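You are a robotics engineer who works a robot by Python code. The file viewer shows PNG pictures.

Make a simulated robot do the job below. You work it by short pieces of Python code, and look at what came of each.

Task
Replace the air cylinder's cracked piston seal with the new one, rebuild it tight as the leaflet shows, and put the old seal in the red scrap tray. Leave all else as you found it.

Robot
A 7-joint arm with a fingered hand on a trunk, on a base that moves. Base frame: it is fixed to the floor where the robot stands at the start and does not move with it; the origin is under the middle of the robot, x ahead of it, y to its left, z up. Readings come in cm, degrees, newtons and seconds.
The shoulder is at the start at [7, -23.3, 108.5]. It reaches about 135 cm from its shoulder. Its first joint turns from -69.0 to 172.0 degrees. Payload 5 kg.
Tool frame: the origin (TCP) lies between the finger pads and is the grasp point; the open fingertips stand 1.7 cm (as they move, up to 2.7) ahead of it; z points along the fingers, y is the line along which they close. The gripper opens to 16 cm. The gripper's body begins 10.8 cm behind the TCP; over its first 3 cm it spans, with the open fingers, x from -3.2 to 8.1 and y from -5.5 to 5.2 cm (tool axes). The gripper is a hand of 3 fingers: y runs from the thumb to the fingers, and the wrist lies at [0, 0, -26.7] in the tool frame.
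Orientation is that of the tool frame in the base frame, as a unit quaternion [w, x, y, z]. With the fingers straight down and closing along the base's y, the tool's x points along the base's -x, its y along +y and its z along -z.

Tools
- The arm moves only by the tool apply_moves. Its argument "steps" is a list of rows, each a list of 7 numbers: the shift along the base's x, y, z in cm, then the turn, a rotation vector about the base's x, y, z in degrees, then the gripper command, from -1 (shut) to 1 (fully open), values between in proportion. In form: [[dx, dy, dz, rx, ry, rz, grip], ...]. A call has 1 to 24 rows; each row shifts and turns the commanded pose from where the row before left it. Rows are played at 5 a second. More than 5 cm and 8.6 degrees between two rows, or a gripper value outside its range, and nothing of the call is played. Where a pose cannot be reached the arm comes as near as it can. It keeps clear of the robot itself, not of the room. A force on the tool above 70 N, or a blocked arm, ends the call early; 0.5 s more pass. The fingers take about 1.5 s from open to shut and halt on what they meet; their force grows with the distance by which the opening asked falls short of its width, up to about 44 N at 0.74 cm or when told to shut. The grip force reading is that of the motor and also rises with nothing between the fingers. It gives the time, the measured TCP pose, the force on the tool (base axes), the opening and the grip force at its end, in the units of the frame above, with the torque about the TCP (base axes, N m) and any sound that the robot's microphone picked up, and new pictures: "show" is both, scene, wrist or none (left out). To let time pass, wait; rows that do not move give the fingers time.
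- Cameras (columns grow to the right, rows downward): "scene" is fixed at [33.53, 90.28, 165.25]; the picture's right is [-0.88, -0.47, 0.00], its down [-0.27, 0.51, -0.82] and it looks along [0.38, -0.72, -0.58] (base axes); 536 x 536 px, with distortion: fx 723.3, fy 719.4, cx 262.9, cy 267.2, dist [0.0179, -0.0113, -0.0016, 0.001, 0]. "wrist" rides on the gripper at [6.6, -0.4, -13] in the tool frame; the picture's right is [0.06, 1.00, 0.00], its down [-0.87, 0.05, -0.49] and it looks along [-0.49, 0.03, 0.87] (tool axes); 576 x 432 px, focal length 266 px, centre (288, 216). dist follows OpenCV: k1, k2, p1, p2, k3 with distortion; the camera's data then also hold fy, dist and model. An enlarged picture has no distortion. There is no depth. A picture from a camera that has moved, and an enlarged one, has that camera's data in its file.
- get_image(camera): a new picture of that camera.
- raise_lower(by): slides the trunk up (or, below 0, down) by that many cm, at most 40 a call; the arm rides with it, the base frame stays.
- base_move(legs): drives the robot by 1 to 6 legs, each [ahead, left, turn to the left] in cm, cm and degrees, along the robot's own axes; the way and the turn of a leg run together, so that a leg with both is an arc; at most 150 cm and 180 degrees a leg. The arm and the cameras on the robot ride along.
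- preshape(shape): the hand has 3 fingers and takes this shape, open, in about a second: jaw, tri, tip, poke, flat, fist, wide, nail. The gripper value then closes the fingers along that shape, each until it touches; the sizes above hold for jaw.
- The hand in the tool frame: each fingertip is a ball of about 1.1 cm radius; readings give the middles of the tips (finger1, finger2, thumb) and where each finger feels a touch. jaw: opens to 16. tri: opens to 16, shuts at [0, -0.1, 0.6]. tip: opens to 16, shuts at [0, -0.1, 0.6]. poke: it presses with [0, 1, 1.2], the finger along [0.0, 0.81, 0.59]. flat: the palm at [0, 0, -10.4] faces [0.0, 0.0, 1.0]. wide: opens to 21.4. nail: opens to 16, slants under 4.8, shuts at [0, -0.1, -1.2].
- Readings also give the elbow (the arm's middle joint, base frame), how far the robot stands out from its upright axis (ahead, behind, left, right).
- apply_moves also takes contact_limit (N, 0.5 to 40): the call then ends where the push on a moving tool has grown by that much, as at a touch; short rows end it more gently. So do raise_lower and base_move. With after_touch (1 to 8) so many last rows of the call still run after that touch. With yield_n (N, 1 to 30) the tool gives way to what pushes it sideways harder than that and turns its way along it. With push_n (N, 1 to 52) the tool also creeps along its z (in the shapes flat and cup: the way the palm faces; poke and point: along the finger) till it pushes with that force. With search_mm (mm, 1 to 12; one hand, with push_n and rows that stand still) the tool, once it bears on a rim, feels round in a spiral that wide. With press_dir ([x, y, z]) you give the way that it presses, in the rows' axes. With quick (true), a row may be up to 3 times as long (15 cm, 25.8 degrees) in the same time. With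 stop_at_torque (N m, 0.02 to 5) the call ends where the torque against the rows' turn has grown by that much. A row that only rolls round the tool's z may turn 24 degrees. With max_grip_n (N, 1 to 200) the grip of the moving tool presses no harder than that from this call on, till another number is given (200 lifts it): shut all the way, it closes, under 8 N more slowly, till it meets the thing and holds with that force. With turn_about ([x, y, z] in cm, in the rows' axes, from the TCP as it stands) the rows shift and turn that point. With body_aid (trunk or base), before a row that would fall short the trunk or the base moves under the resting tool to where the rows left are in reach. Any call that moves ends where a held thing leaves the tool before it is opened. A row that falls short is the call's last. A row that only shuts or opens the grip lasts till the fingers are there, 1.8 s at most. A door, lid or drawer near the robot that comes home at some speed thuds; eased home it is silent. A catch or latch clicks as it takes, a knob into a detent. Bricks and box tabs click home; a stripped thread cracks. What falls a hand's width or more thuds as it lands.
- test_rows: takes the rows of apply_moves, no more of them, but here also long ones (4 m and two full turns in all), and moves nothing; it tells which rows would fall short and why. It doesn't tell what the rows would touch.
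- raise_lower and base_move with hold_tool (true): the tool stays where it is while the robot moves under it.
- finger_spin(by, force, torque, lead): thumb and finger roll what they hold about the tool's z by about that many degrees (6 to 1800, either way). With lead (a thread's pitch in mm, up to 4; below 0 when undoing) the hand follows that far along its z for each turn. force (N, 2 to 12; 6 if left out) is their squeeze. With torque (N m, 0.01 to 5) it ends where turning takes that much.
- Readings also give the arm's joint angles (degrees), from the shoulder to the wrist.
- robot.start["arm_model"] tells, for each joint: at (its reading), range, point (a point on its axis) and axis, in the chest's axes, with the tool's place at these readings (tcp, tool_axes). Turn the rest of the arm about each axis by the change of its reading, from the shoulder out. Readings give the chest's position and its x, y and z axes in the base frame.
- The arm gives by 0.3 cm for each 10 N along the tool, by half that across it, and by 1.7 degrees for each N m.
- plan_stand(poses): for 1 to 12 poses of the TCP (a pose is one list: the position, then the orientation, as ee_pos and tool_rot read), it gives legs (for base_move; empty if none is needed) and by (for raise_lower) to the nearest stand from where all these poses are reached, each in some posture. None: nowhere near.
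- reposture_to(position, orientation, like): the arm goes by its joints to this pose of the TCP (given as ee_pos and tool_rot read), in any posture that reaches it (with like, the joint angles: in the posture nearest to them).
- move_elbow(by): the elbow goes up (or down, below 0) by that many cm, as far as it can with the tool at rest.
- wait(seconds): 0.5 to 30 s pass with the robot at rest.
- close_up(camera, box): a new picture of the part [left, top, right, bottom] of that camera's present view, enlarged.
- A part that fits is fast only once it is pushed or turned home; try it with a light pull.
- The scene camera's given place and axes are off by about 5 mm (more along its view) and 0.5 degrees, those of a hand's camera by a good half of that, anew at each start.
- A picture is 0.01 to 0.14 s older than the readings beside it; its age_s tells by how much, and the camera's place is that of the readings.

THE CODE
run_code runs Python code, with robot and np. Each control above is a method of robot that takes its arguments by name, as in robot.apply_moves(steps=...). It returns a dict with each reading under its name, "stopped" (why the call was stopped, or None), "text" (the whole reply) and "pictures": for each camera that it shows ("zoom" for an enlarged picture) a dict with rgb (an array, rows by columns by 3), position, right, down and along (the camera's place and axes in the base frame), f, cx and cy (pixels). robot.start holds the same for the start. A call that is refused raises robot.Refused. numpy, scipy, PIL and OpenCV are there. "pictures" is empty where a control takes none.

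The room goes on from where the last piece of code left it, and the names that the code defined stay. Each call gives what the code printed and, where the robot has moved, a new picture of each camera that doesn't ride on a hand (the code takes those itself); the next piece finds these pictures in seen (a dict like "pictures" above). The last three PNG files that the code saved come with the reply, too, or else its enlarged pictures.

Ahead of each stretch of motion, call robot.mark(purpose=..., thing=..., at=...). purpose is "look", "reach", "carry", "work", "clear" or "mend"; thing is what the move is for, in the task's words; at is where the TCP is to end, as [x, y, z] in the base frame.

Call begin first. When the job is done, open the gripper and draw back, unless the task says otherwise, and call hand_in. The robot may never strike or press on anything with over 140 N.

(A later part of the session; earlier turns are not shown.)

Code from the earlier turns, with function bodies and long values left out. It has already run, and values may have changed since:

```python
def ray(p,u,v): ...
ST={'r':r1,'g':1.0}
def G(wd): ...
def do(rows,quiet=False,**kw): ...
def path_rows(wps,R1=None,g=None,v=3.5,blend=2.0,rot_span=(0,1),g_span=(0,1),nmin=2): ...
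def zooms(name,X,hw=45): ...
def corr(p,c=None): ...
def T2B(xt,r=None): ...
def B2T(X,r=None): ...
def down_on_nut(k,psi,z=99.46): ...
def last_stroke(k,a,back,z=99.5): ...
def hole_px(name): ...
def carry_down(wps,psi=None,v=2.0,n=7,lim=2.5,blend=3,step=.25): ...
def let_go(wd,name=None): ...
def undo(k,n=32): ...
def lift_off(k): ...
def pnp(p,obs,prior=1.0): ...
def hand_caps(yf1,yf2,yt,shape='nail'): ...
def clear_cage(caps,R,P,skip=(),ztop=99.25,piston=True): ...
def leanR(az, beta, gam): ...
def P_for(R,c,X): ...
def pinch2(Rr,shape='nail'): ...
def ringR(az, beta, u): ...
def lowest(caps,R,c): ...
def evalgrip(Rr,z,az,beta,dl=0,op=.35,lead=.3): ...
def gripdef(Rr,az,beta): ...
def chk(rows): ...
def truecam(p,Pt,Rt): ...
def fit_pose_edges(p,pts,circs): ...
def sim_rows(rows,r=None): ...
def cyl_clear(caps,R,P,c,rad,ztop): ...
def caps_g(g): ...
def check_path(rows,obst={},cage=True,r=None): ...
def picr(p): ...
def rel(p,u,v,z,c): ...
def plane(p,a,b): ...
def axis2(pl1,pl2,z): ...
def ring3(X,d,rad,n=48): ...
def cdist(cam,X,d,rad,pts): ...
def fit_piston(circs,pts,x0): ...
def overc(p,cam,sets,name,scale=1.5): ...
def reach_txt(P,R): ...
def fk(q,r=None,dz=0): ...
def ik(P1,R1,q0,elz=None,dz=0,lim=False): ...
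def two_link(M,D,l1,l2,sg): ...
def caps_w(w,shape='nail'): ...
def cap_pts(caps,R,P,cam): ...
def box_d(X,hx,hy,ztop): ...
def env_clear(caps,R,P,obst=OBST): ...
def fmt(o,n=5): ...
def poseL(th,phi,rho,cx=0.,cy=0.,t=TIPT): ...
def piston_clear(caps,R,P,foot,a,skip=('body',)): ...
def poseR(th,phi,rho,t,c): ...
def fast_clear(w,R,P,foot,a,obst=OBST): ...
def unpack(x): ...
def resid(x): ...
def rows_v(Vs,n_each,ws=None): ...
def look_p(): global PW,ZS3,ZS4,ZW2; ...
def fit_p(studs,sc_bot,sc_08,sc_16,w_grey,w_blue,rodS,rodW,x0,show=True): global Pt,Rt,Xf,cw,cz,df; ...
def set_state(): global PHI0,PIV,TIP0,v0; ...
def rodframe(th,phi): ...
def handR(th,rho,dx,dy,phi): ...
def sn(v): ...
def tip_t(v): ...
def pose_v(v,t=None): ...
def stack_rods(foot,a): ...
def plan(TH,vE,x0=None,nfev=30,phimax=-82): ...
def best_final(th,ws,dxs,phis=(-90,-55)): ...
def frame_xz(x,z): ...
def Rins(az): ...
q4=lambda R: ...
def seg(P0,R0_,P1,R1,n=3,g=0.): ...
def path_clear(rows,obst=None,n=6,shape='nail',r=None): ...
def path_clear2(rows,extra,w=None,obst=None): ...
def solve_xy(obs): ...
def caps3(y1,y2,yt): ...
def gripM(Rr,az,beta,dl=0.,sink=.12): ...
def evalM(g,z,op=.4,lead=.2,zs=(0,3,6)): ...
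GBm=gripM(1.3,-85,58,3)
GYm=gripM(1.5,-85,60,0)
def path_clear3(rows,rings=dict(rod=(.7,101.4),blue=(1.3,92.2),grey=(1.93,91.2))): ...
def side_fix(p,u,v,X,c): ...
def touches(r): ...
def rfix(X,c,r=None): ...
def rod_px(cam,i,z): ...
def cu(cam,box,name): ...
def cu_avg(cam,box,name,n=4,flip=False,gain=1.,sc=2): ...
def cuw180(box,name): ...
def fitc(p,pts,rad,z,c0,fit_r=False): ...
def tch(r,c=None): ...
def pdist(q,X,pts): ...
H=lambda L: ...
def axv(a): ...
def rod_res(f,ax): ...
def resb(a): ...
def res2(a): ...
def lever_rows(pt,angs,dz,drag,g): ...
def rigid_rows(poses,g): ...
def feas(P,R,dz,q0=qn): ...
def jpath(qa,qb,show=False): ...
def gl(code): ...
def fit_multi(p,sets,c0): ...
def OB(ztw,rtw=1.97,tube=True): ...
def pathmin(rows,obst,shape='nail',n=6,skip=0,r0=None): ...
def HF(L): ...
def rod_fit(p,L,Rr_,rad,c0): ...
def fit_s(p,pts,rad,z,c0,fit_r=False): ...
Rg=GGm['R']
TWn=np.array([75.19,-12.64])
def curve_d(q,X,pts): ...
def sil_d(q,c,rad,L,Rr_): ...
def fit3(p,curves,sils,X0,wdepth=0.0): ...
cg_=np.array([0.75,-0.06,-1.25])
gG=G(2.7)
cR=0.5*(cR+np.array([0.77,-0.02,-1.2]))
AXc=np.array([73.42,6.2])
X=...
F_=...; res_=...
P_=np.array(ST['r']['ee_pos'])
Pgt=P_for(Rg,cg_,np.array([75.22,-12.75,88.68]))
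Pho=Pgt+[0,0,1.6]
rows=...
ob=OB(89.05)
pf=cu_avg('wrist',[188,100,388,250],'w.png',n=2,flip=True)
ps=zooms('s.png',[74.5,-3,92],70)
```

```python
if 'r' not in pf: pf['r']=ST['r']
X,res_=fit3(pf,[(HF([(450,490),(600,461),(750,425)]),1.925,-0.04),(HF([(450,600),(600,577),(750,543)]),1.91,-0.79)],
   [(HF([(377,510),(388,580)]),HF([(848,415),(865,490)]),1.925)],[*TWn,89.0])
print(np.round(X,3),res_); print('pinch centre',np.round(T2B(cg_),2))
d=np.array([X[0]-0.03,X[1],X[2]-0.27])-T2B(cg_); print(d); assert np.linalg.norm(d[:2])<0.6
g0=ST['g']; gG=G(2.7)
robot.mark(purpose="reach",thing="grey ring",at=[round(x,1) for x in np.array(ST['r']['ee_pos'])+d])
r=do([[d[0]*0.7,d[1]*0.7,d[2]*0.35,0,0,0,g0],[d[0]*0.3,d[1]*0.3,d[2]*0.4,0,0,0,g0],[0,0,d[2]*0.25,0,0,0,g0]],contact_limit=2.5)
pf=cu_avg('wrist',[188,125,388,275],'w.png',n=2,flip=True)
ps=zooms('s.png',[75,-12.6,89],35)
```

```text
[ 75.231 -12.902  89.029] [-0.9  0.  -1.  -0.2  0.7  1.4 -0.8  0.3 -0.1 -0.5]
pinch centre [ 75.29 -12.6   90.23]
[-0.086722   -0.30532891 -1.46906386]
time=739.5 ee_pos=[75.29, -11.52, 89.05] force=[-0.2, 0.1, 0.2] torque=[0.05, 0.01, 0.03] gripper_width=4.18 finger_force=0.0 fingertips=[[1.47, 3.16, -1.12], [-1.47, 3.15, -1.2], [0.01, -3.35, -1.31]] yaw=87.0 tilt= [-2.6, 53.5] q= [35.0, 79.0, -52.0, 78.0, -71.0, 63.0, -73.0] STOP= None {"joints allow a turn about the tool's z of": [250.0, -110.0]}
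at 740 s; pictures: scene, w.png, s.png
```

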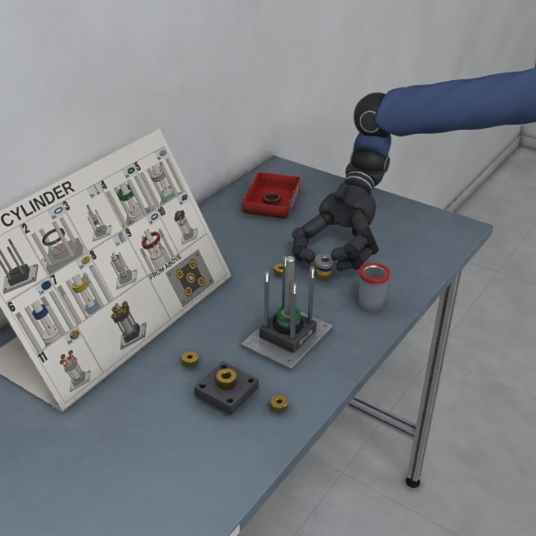

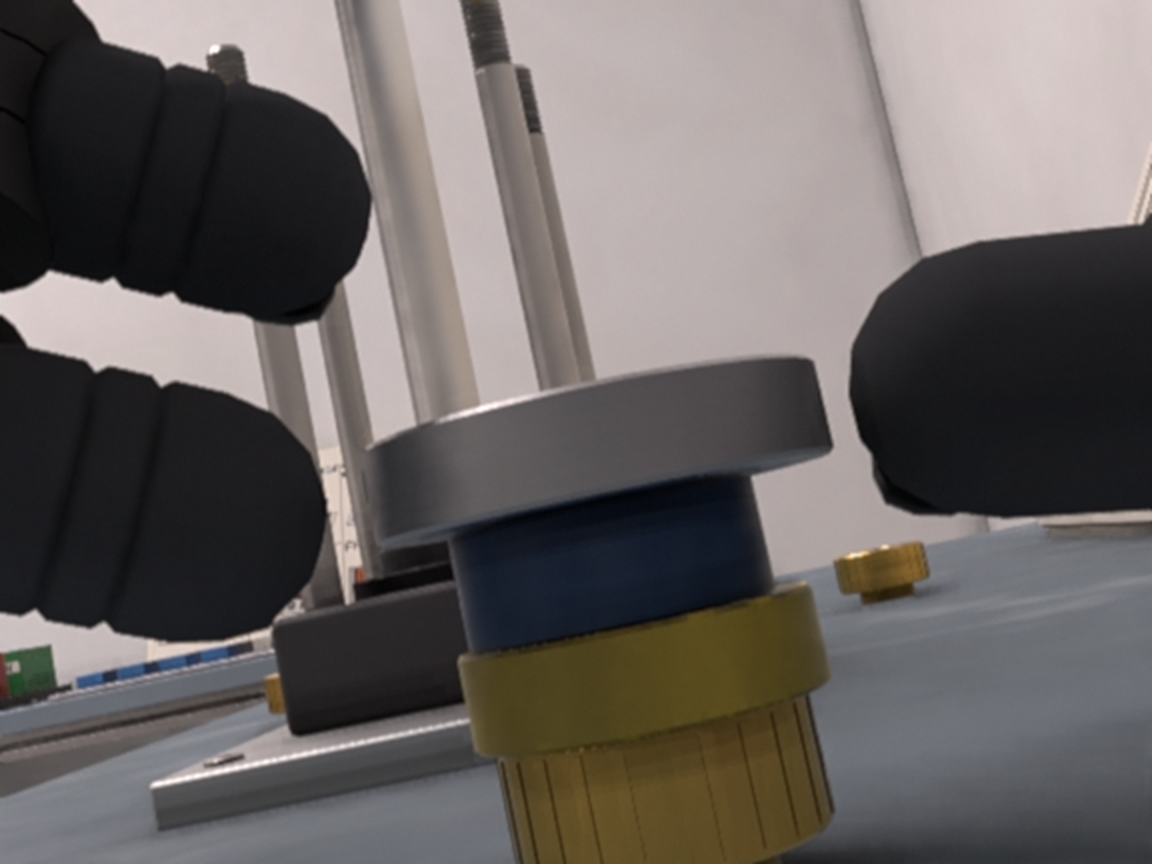

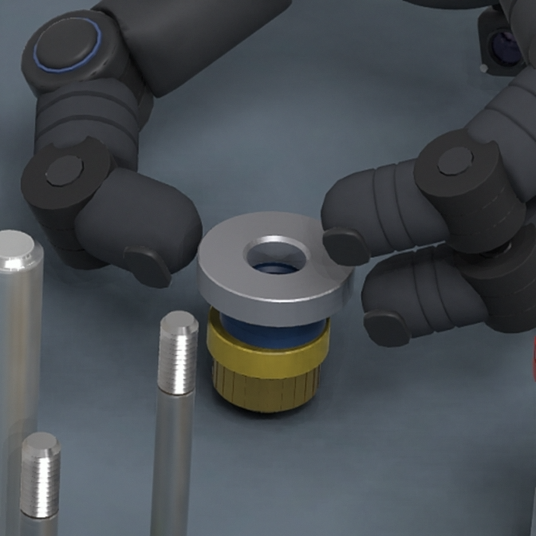

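```python
r=do([[0.03,0.12,0,0,0,0,g0],[0,0,0,0,0,0,gG]],max_grip_n=4.0)
robot.mark(purpose="carry",thing="grey ring",at=[73.6,7.55,91.15])
r=do([[0,0,0.25,0,0,0,gG],[0,0,0.45,0,0,0,gG],[0,0,0.6,0,0,0,gG]])
pf=cu_avg('wrist',[188,125,388,275],'w.png',n=2,flip=True)
ps=zooms('s.png',[75,-12.6,89],35)
```

```text
time=741.3 ee_pos=[75.32, -11.36, 88.87] force=[0.5, -0.6, 0.8] torque=[0.04, 0.01, 0.02] gripper_width=3.17 finger_force=4.5 fingertips=[[1.52, 2.72, -1.08], [-1.53, 2.47, -1.21], [0.04, -2.77, -1.27]] yaw=86.8 tilt= [-2.4, 53.5] q= [34.0, 79.0, -52.0, 79.0, -70.0, 63.0, -73.0] STOP= None {'touch': [[1.25, 1.82, -1.11], None, [0.3, -1.87, -1.39]], "joints allow a turn about the tool's z of": [250.0, -110.0]}
time=742.3 ee_pos=[75.09, -11.13, 90.39] force=[-1.3, -0.5, -0.1] torque=[-0.02, 0.02, -0.01] gripper_width=3.13 finger_force=3.6 fingertips=[[1.52, 2.72, -1.08], [-1.53, 2.47, -1.21], [0.04, -2.8, -1.45]] yaw=86.9 tilt= [-2.5, 53.4] q= [34.0, 80.0, -51.0, 80.0, -70.0, 63.0, -71.0] STOP= None {'touch': [[1.21, 1.8, -1.12], None, [0.3, -1.8, -1.38]], "joints allow a turn about the tool's z of": [250.0, -110.0]}
at 742 s; pictures: scene, w.png, s.png
```

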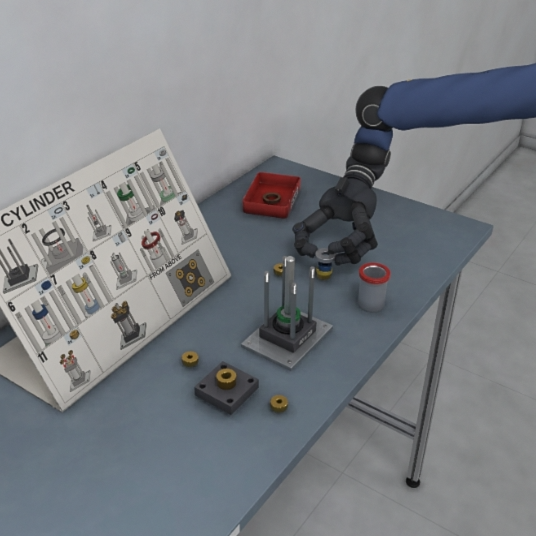

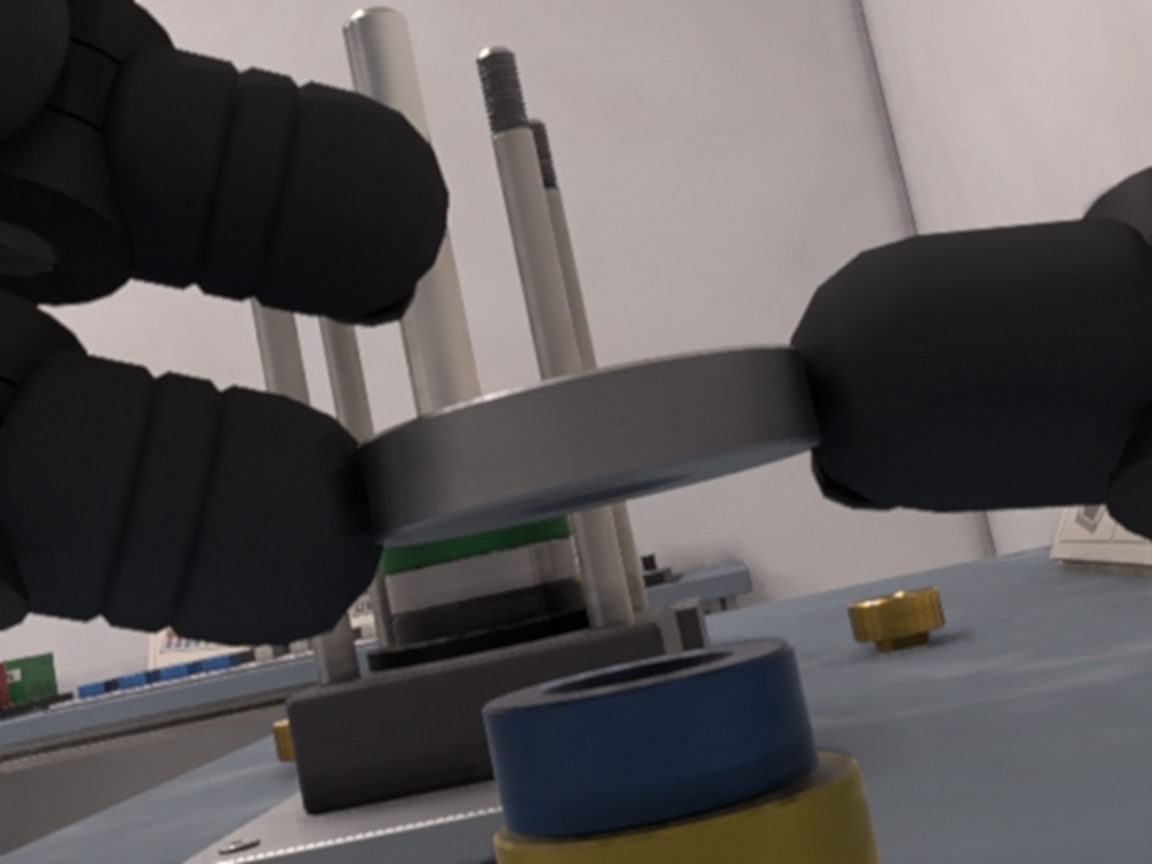

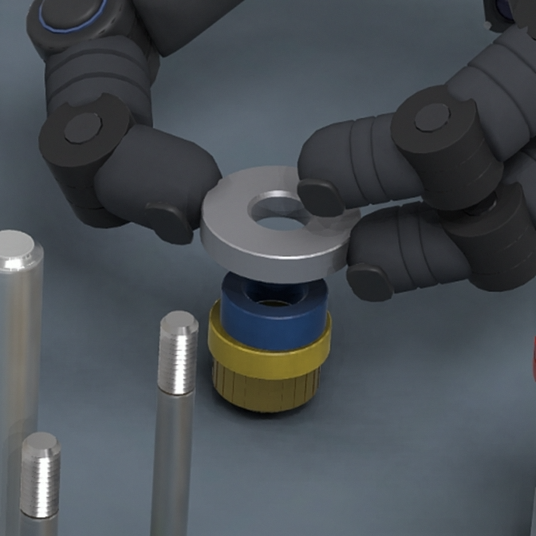

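```python
Pov=np.array([73.6,7.55,102.55])
rows=path_rows([np.array([75.0,-7.5,100.3]),np.array([73.9,3.0,103.7]),Pov+[0,-0.5,0.5],Pov],R1=Rg,g=gG,v=2.1,blend=2.0)
print(len(rows),pathmin(rows,OB(88.25,1.5),skip=1)); assert chk(rows)
r=do(rows)
pf=cu_avg('wrist',[188,125,388,275],'w.png',n=2,flip=True)
ps=zooms('s.png',[73.4,6.2,101],28)
```

```text
17 ped=2.20@1(td) C=2.61@16(td) A=2.66@16(f1d) B=2.86@16(f1n) D=2.93@14(td) tube=3.38@2(f1m)
time=746.7 ee_pos=[73.68, 7.29, 102.31] force=[0.1, -0.3, 0.1] torque=[0.04, 0.03, -0.02] gripper_width=3.12 finger_force=3.7 fingertips=[[1.54, 2.55, -1.23], [-1.53, 2.47, -1.21], [0.08, -2.79, -1.32]] yaw=86.8 tilt= [-2.5, 53.5] q= [26.0, 86.0, -38.0, 109.0, -39.0, 51.0, -30.0] STOP= None {'touch': [[1.31, 1.79, -1.14], None, [0.29, -1.81, -1.42]], "joints allow a turn about the tool's z of": [210.0, -140.0]}
at 747 s; pictures: scene, w.png, s.png
```

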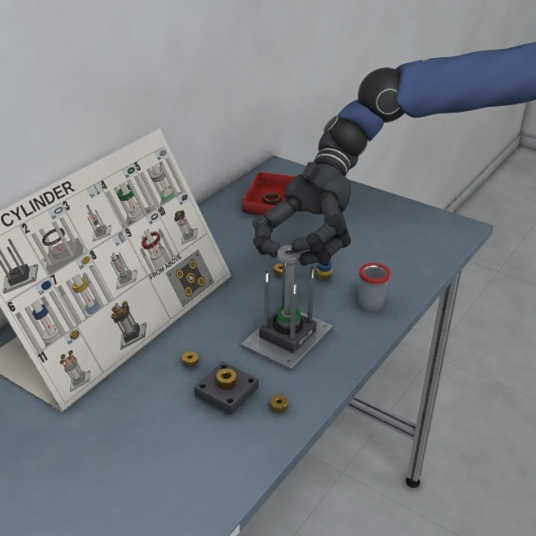

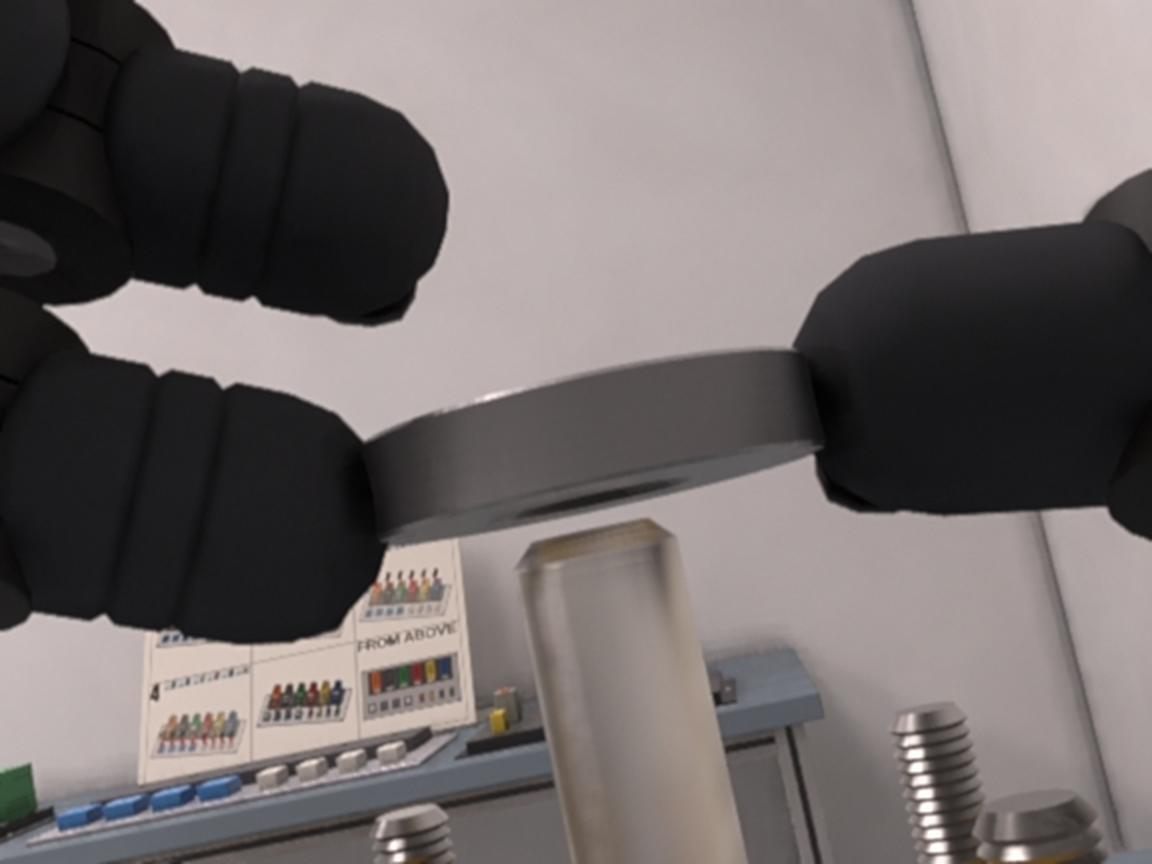

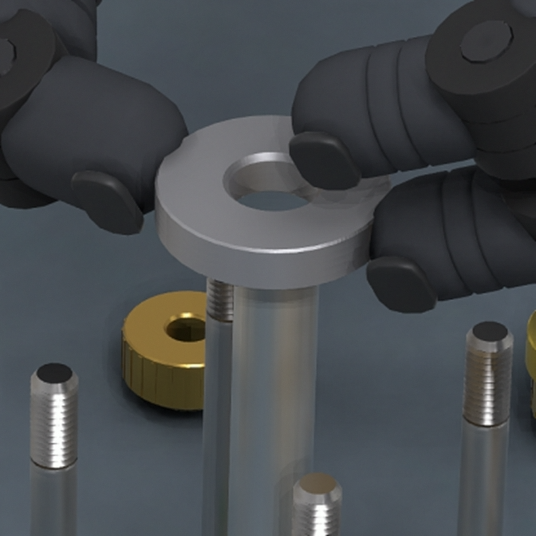

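```python
def tipz(p,c,uv):
    q_=corr(p); d_=ray(q_,*uv); d_=d_[1] if isinstance(d_,tuple) else d_
    o_=np.array(q_['position']); t_=np.linalg.norm(c-o_[:2])/np.linalg.norm(d_[:2]); return o_[2]+t_*d_[2]
if 'r' not in pf: pf['r']=ST['r']
X,res_=fit3(pf,[(HF([(450,407),(600,369),(740,350)]),1.9,0.0),(HF([(450,516),(600,477),(750,447)]),1.91,-0.79)],
   [(HF([(365,465),(380,530)]),HF([(808,370),(822,435)]),1.925)],T2B(cR)+[0,0,0.4])
print('ring top',np.round(X,3),res_,'tool',np.round(B2T(X-[0,0,0.4]),2))
c,res_=rod_fit(pf,HF([(519,585),(535,670),(552,765),(569,855)]),HF([(679,550),(700,650),(722,755),(744,855)]),0.7,AXc); print('rod',np.round(c,3),res_)
tz=tipz(pf,c,HF([(592,531)])[0]); print('tip z',tz,'ring top above tip',X[2]-tz)
zt=101.37+X[2]-tz
print('scene ring',fit_s(ps,[(155,190),(270,252),(190,232),(340,238),(190,140),(265,115)],1.925,zt-0.03,AXc),'bore',fit_s(ps,[(222,182),(272,211),(272,152),(238,160),(238,203)],0.83,zt,AXc,True))
print('scene rod (before)',(73.411,5.912))
```

```text
ring top [ 73.513   6.344 102.443] [ 0.1 -0.4  1.4  0.9 -0.9 -1.   0.7 -0.4  0.5 -0.2] tool [ 0.62  0.04 -0.78]
rod [73.325  6.321] [-0.024 -0.011  0.01   0.023  0.013  0.003 -0.008 -0.01 ]
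tip z 101.33047167691917 ring top above tip 1.1129725720546588
scene ring (array([73.562,  5.867]), array([ 0.01,  0.05,  0.04, -0.03, -0.08,  0.11])) bore (array([73.535,  5.839,  0.866]), array([-0.  , -0.01,  0.  , -0.  ,  0.01]))
scene rod (before) (73.411, 5.912)
at 747 s; pictures: none, as the robot has not moved
```

```python
r=do([[-0.16,0.03,-0.08,0,0,0,gG],[0,0,-0.2,0,0,0,gG],[0,0,-0.25,0,0,0,gG],[0,0,-0.35,0,0,0,gG],[0,0,-0.5,0,0,0,gG],[0,0,-0.5,0,0,0,gG]],contact_limit=1.8)
pf=cu_avg('wrist',[188,125,388,275],'w.png',n=2,flip=True)
ps=zooms('s.png',[73.4,6.2,100.5],28)
```

```text
time=748.3 ee_pos=[73.58, 7.46, 100.51] force=[0.3, 1.0, 0.4] torque=[0.02, 0.0, 0.04] gripper_width=3.12 finger_force=3.9 fingertips=[[1.54, 2.55, -1.23], [-1.53, 2.47, -1.21], [0.08, -2.79, -1.32]] yaw=86.6 tilt= [-2.3, 53.5] q= [25.0, 85.0, -39.0, 109.0, -39.0, 51.0, -32.0] STOP= None {'touch': [[1.31, 1.86, -1.17], None, [0.33, -1.76, -1.42]], "joints allow a turn about the tool's z of": [210.0, -140.0]}
at 748 s; pictures: scene, w.png, s.png
```

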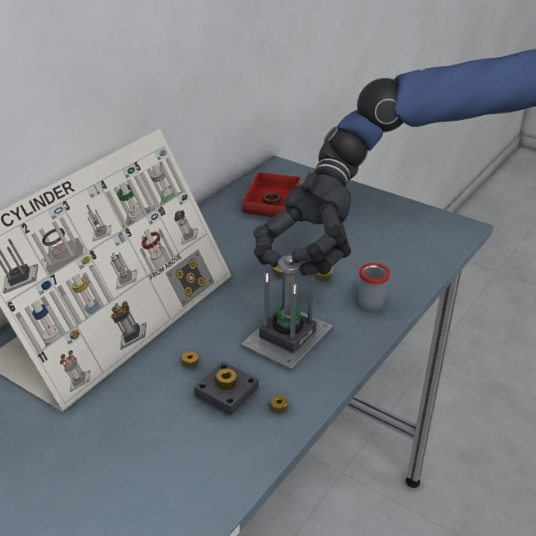

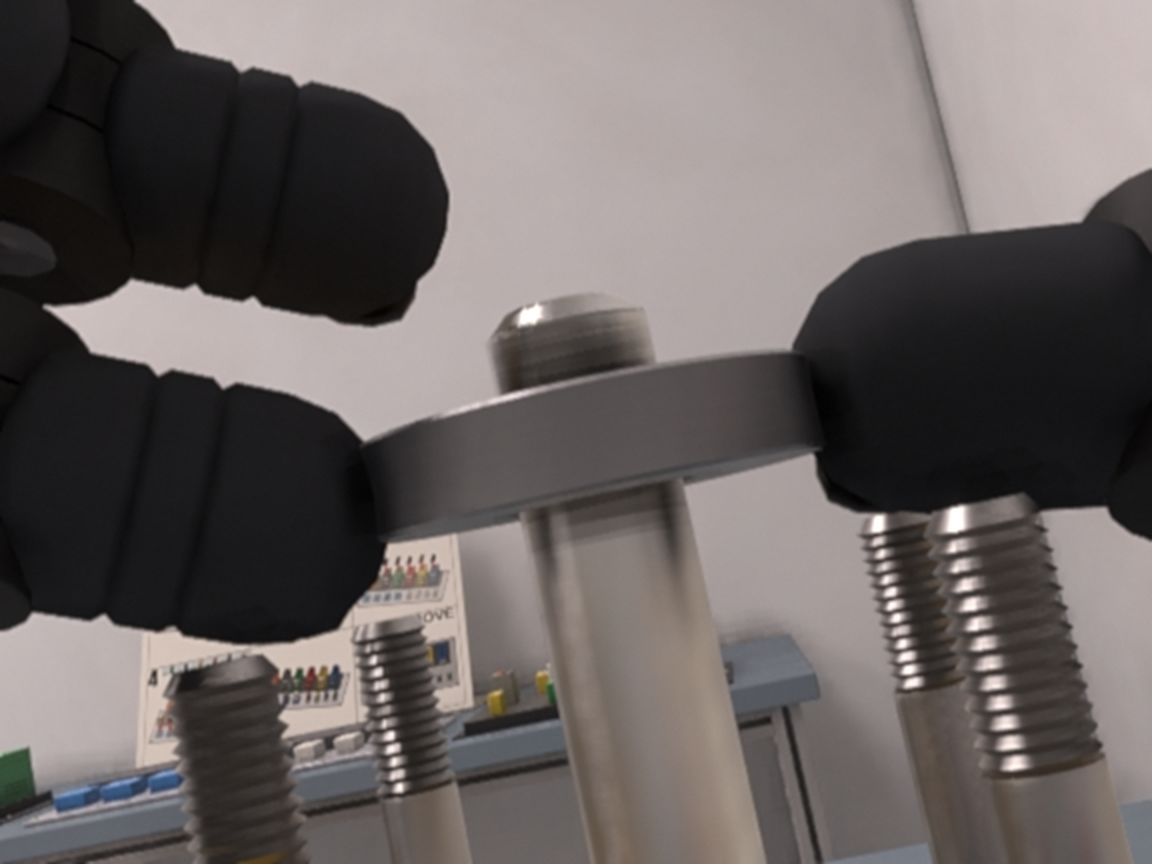

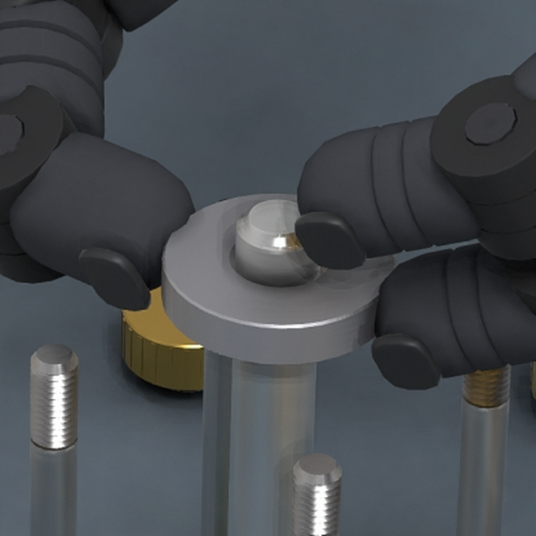

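```python
robot.mark(purpose="carry",thing="grey ring",at=[73.6,7.45,91.1])
r=do([[0,0,-2.15,0,0,0,gG]]*4+[[0,0,-0.3,0,0,0,gG]]+[[0,0,-0.15,0,0,0,gG]]*5,contact_limit=2.2)
pf=cu_avg('wrist',[168,105,408,285],'w.png',n=2,flip=True)
ps=zooms('s.png',[73.4,6.2,91],35)
```

```text
time=753.5 ee_pos=[73.6, 7.46, 91.19] force=[-0.9, -0.5, 0.3] torque=[0.01, 0.0, 0.01] gripper_width=2.99 finger_force=3.3 fingertips=[[1.45, 2.48, -1.24], [-1.54, 2.45, -1.25], [0.01, -2.65, -1.26]] yaw=86.8 tilt= [-2.4, 53.5] q= [23.0, 80.0, -43.0, 103.0, -41.0, 49.0, -40.0] STOP= stopped in row 10: the force on the tool changed by as much as was asked; the commanded pose now lies on the row's line, as far along as the tool got {'touch': [[1.53, 1.79, -1.18], None, [0.62, -1.87, -0.56]], "joints allow a turn about the tool's z of": [220.0, -130.0], 'stopped in row 10': "the force on the tool changed by as much as was asked; the commanded pose now lies on the row's line, as far along as the tool got"}
at 754 s; pictures: scene, w.png, s.png
```

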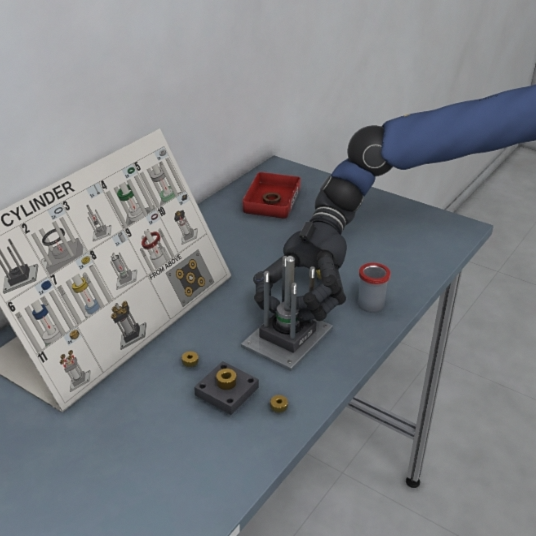

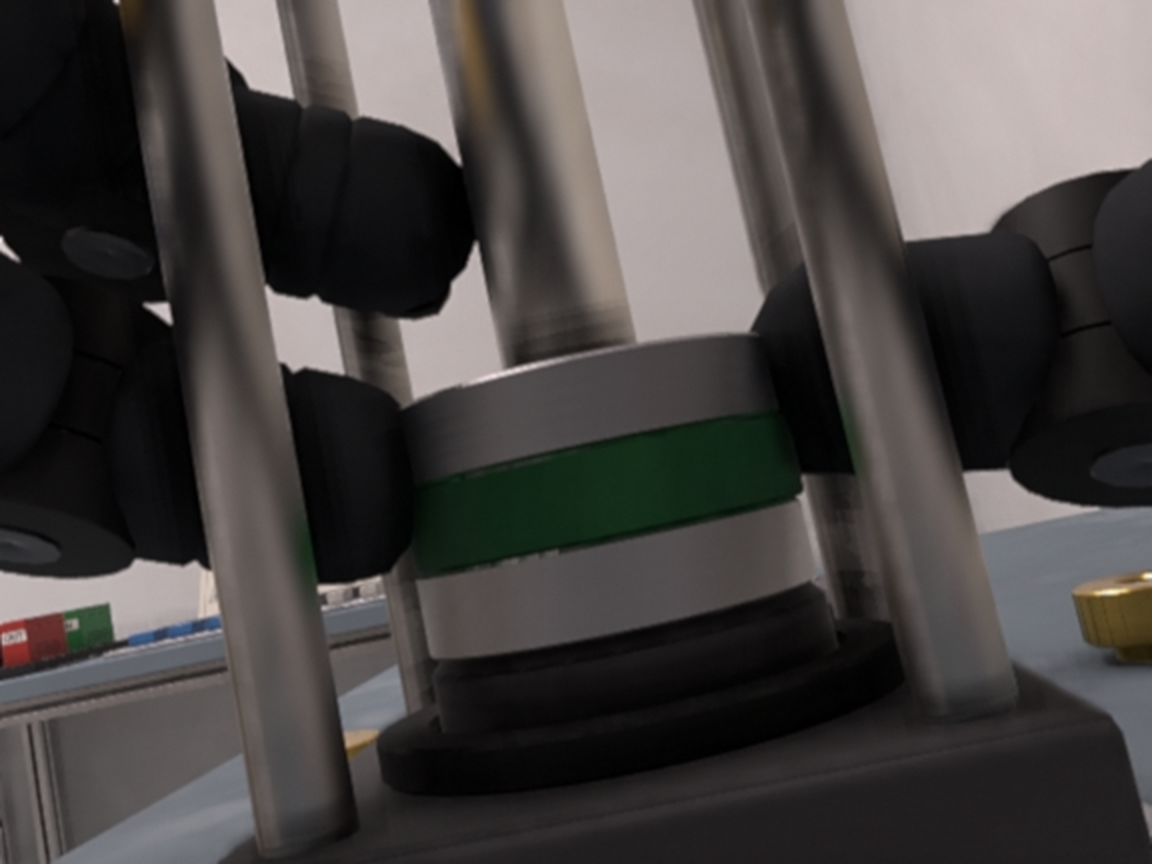

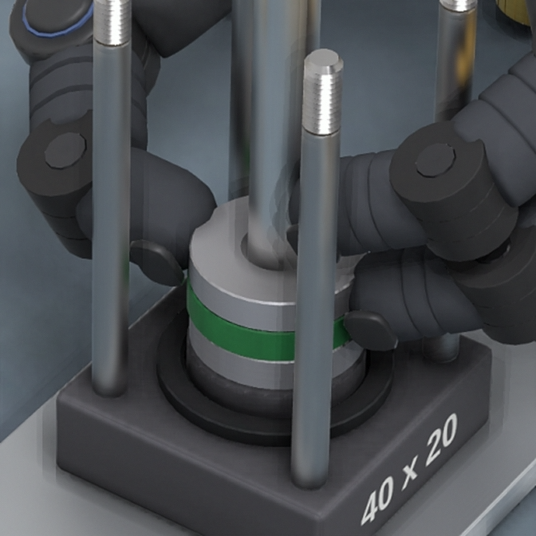

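```python
def geo(R,c,w,lead=0.0):
    f1=np.array([1.5,w/2+1.07,-1.17]); f2=np.array([-1.5,w/2+1.07-lead,-1.19]); th=np.array([0.02,-(w/2+1.2),-1.33])
    out=[]
    for b in (f1,f2,th):
        v=R.apply(b-c); out.append((round(np.hypot(v[0],v[1]),2),round(np.degrees(np.arctan2(v[1],v[0]))),round(v[2],2)))
    return out
Rb=GBm['R']; cb=np.array([0.76,-0.065,-1.25])
for w in (3.0,2.2,1.9,1.6,1.3,1.0): print(w,geo(Rb,cb,w))
print(evalM(GBm,92.0))
for nm,gd in (('GBm',GBm),('GYm',GYm)):
    for zc in (88.05,87.0):
        P=P_for(gd['R'],cb,np.array([75.2,-12.7,zc])); print(nm,zc,fmt(env_clear(caps_w(3.1,'nail'),gd['R'],P,OB(86.43,1.3)),6))
for w in (3.0,2.0,1.3):
    P=P_for(Rb,cb,np.array([73.40,6.17,93.0])); print(w,fmt(env_clear(caps_w(w,'nail'),Rb,P,{'rod':((73.4,6.17),0.7,101.4),'grey':((73.4,6.17),1.93,91.2)}),6))
```

```text
3.0 [(np.float64(2.74), -177, np.float64(0.03)), (np.float64(2.44), 144, np.float64(2.47)), (np.float64(2.74), 3, np.float64(-0.03))]
2.2 [(np.float64(2.35), -176, np.float64(-0.07)), (np.float64(2.13), 139, np.float64(2.36)), (np.float64(2.35), 4, np.float64(0.07))]
1.9 [(np.float64(2.21), -175, np.float64(-0.11)), (np.float64(2.01), 136, np.float64(2.33)), (np.float64(2.21), 5, np.float64(0.11))]
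1.6 [(np.float64(2.07), -175, np.float64(-0.15)), (np.float64(1.9), 133, np.float64(2.29)), (np.float64(2.07), 5, np.float64(0.15))]
1.3 [(np.float64(1.92), -174, np.float64(-0.19)), (np.float64(1.8), 130, np.float64(2.25)), (np.float64(1.92), 6, np.float64(0.19))]
1.0 [(np.float64(1.78), -173, np.float64(-0.22)), (np.float64(1.7), 127, np.float64(2.21)), (np.float64(1.78), 7, np.float64(0.22))]
{'A': (np.float64(0.2704169459942729), 'f2p'), 'B': (np.float64(0.18791836458562527), 'f2d'), 'C': (np.float64(0.5626985490528624), 'td'), 'D': (np.float64(1.5180343605533166), 'td'), 'tube': (np.float64(4.820420445466746), 'cam'), 'table': (np.float64(5.1623597891667625), 'tK'), 'block': (np.float64(2.766318444590147), 'tK'), 'rod': (np.float64(0.18), 'f2d')}
GBm 88.05 ped:td=1.05 table:tK=1.16 nutD:tK=1.84 tube:f2m=3.70 plate:tn=10.24 block:f2n=12.80
GBm 87.0 table:tK=0.11 ped:td=0.46 nutD:tK=1.42 tube:f2m=3.70 plate:f2n=9.85 block:f2n=12.65
GYm 88.05 table:tK=0.98 ped:td=0.99 nutD:tK=1.69 tube:f2m=3.87 plate:tn=10.21 block:f2n=12.91
GYm 87.0 table:tK=-0.07 ped:td=0.43 nutD:tK=1.32 tube:f2m=3.87 plate:f2n=9.98 block:f2n=12.75
3.0 B:f2d=0.13 C:td=0.54 A:f2p=0.58 rod:f2d=0.79 grey:td=0.83 D:td=1.65
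2.0 B:f2d=0.29 A:f2p=0.39 rod:f2d=0.40 grey:f1n=0.59 C:td=0.59 D:td=1.54
1.3 rod:td=0.11 A:f2p=0.25 B:f2d=0.41 grey:f1n=0.50 C:td=0.67 D:td=1.47
at 754 s; pictures: none, as the robot has not moved
```

```python
robot.mark(purpose="clear",thing="grey ring",at=[73.6,7.45,102])
r=do([[0,0,0.05,0,0,0,G(3.5)],[0,0,0,0,0,0,G(3.95)],[0,0,0.1,0,0,0,G(3.95)]],quiet=True)
P_=np.array(ST['r']['ee_pos'])
Pgt=P_for(Rb,cb,np.array([75.2,-12.75,88.0])); Pho=Pgt+[0,0,1.5]
robot.mark(purpose="reach",thing="blue collar",at=[round(x,1) for x in Pgt])
rows=path_rows([np.array([P_[0],P_[1]+0.05,102.6]),np.array([74.2,-1.0,102.4]),Pho+[0,0.3,3.5],Pho],R1=Rb,g=G(3.2),v=2.6,blend=1.3,g_span=(0.5,0.8),rot_span=(0.45,0.9))
ob=OB(88.25,1.5); ob['rod']=((73.42,6.2),0.7,101.4)
print(len(rows),pathmin(rows,ob)); assert len(rows)<=24 and chk(rows)
r=do(rows)
pf=cu_avg('wrist',[208,120,368,240],'w.png',n=2,flip=True)
ps=zooms('s.png',[74.5,-3,92],70)
```

```text
19 A=0.61@0(f1d) C=0.65@4(tn) ped=0.67@18(td) B=0.67@3(f2d) rod=0.81@0(f2d) D=1.51@0(td)
time=759.4 ee_pos=[75.28, -11.33, 89.57] force=[0.2, -0.2, -0.3] torque=[-0.03, 0.01, 0.01] gripper_width=3.26 finger_force=0.1 fingertips=[[1.54, 2.56, -1.2], [-1.47, 2.69, -1.25], [-0.04, -2.73, -1.32]] yaw=86.3 tilt= [-4.9, 48.4] q= [39.0, 80.0, -52.0, 83.0, -74.0, 52.0, -70.0] STOP= None {"joints allow a turn about the tool's z of": [240.0, -100.0]}
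at 759 s; pictures: scene, w.png, s.png
```

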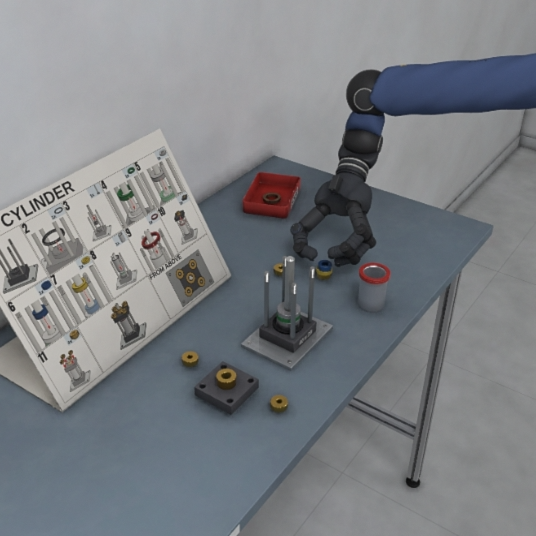

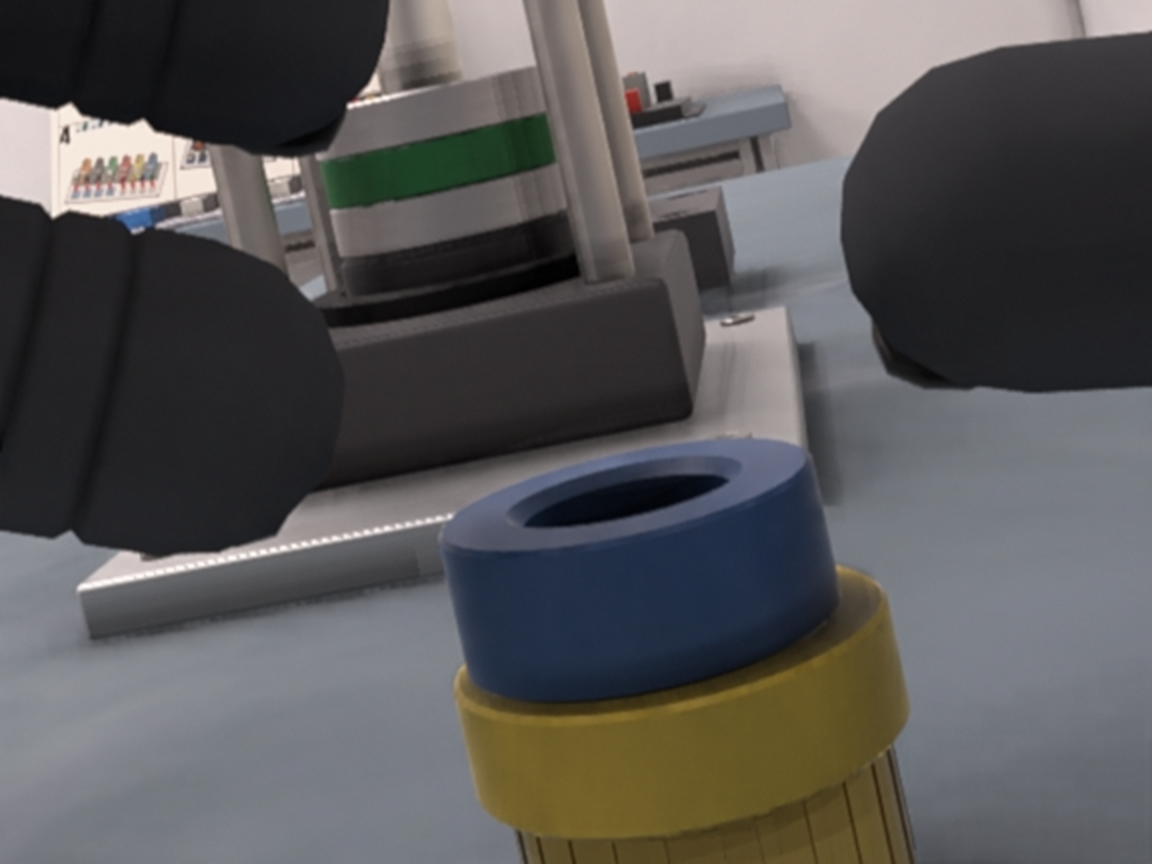

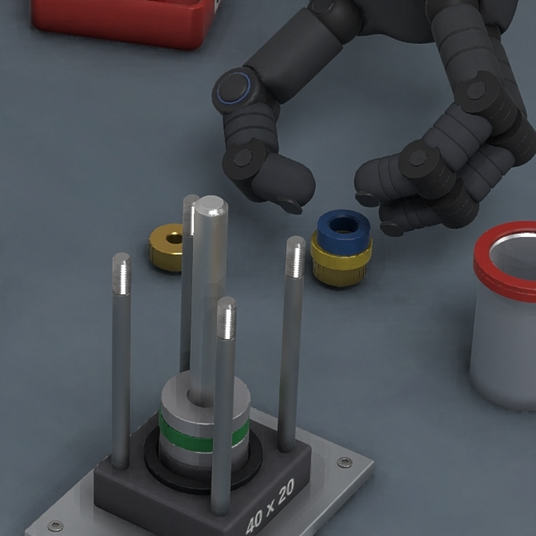

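```python
if 'r' not in pf: pf['r']=ST['r']
X,res_=fit3(pf,[(HF([(520,484),(620,455),(740,438),(500,551),(620,540),(740,505)]),1.26,0.0),(HF([(520,699),(650,692),(780,650)]),1.29,-0.98)],
   [(HF([(443,565),(460,650)]),HF([(812,470),(835,570)]),1.3)],[*TWn,88.2])
print(np.round(X,3),res_); print('pinch centre',np.round(T2B(cb),2))
print('yellow',rod_fit(pf,HF([(456,705),(476,785)]),HF([(890,610),(908,695)]),1.5,TWn))
d=np.array([X[0]-0.02,X[1]+0.03,X[2]-0.24])-T2B(cb); print(d); assert np.linalg.norm(d[:2])<0.6
g0=ST['g']
robot.mark(purpose="reach",thing="blue collar",at=[round(x,1) for x in np.array(ST['r']['ee_pos'])+d])
r=do([[d[0]*0.7,d[1]*0.7,d[2]*0.35,0,0,0,g0],[d[0]*0.3,d[1]*0.3,d[2]*0.4,0,0,0,g0],[0,0,d[2]*0.25,0,0,0,G(2.8)]],contact_limit=2.5)
pf=cu_avg('wrist',[208,140,368,260],'w.png',n=2,flip=True)
ps=zooms('s.png',[75,-12.6,88],30)
```

```text
[ 75.057 -12.443  88.222] [-0.2 -0.2  0.3 -1.   0.9  1.4 -1.4 -0.2  0.1  0.   1.3 -0.1  0.3]
pinch centre [ 75.26 -12.79  89.6 ]
yellow (array([ 75.14846238, -12.57777156]), array([ 0.005, -0.005,  0.002, -0.002]))
[-0.22293935  0.38097427 -1.61522989]
time=760.6 ee_pos=[75.02, -11.02, 87.81] force=[0.1, 0.5, -0.9] torque=[-0.02, 0.0, 0.01] gripper_width=3.0 finger_force=4.4 fingertips=[[1.44, 2.41, -1.17], [-1.55, 2.49, -1.22], [-0.07, -2.63, -1.4]] yaw=86.2 tilt= [-4.9, 48.3] q= [38.0, 80.0, -52.0, 83.0, -73.0, 51.0, -70.0] STOP= None {"joints allow a turn about the tool's z of": [240.0, -100.0]}
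at 761 s; pictures: scene, w.png, s.png
```

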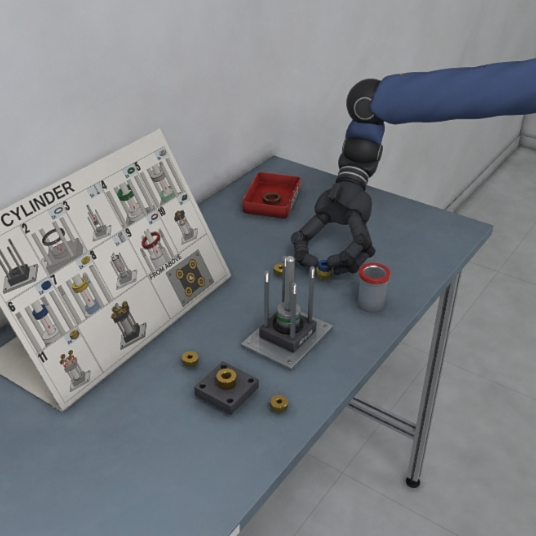

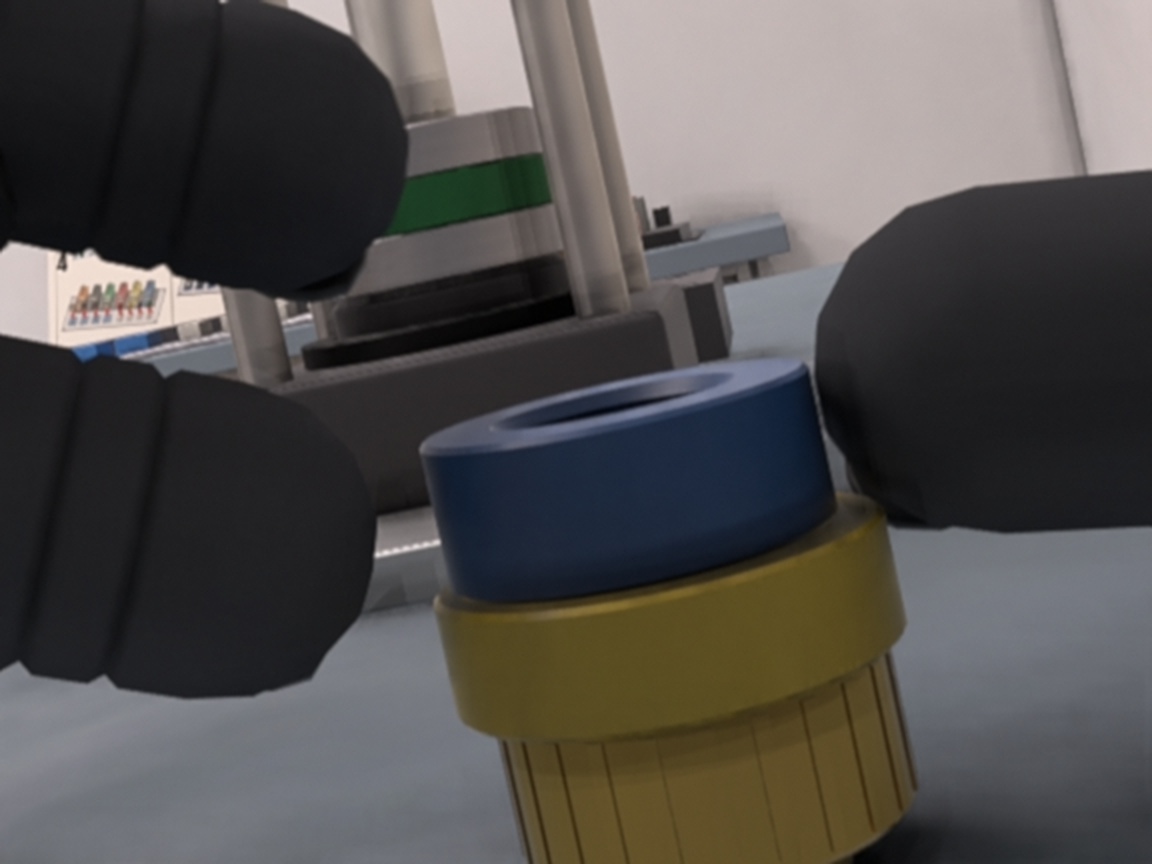

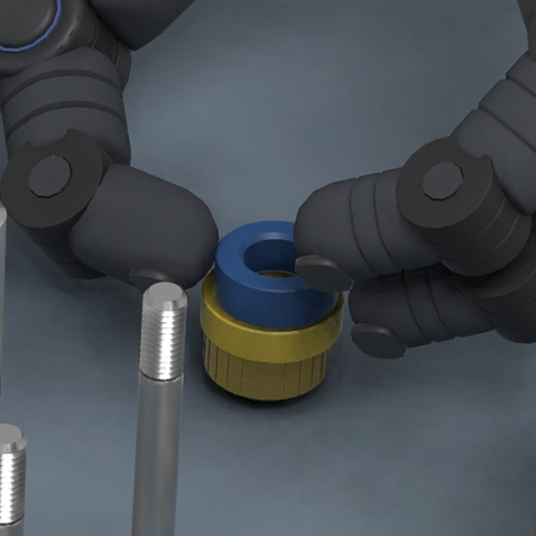

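```python
if 'r' not in pf: pf['r']=ST['r']
X,res_=fit3(pf,[(HF([(500,410),(620,379),(740,360),(500,451),(620,430),(740,396)]),1.26,0.0),(HF([(520,602),(650,585),(780,544)]),1.29,-0.98)],
   [(HF([(422,470),(445,570)]),HF([(811,385),(833,490)]),1.3)],[*TWn,88.2])
print(np.round(X,3),res_); print('pinch centre',np.round(T2B(cb),2))
cyl_=rod_fit(pf,HF([(437,620),(457,700)]),HF([(888,535),(905,612)]),1.5,TWn); print('yellow',cyl_)
d=np.array([X[0],X[1]-0.03,X[2]-0.24])-T2B(cb); print(d); assert np.linalg.norm(d)<0.5
gB=G(1.62); g0=ST['g']
r=do([[d[0],d[1],0.03,0,0,0,g0],[0,0,0,0,0,0,gB]],max_grip_n=4.0)
robot.mark(purpose="carry",thing="blue collar",at=[73.45,7.6,92.9])
r=do([[0,0,0.25,0,0,0,gB],[0,0,0.45,0,0,0,gB],[0,0,0.6,0,0,0,gB]])
pf=cu_avg('wrist',[208,140,368,260],'w.png',n=2,flip=True)
ps=zooms('s.png',[75,-12.6,88],30)
```

```text
[ 74.993 -12.52   88.188] [ 2.   2.4  1.4  2.5  3.2  2.1 -1.4 -0.2 -1.4  0.4  0.3  0.6  0.2]
pinch centre [ 75.   -12.48  87.84]
yellow (array([ 75.0755327 , -12.57431595]), array([ 0.005, -0.005, -0.001,  0.001]))
[-0.00573487 -0.06584831  0.1061259 ]
time=762.0 ee_pos=[74.94, -11.05, 87.91] force=[0.0, -0.1, 0.6] torque=[0.0, 0.02, -0.03] gripper_width=2.15 finger_force=3.4 fingertips=[[1.47, 2.12, -1.19], [-1.42, 1.97, -1.24], [0.03, -2.32, -1.39]] yaw=86.2 tilt= [-4.9, 48.4] q= [38.0, 80.0, -52.0, 83.0, -73.0, 51.0, -70.0] STOP= None {'touch': [[1.63, 1.06, -0.96], None, [0.82, -1.59, -1.13]], "joints allow a turn about the tool's z of": [240.0, -100.0]}
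time=762.9 ee_pos=[74.84, -11.07, 89.17] force=[0.2, 0.9, 0.5] torque=[-0.02, -0.02, 0.0] gripper_width=1.89 finger_force=2.8 fingertips=[[1.5, 1.96, -1.29], [-1.52, 1.89, -1.23], [-0.07, -2.2, -1.25]] yaw=86.1 tilt= [-4.9, 48.3] q= [38.0, 80.0, -52.0, 84.0, -73.0, 51.0, -69.0] STOP= None {'touch': [[1.21, 1.18, -1.12], None, [0.39, -1.17, -1.39]], "joints allow a turn about the tool's z of": [240.0, -100.0]}
at 763 s; pictures: scene, w.png, s.png
```

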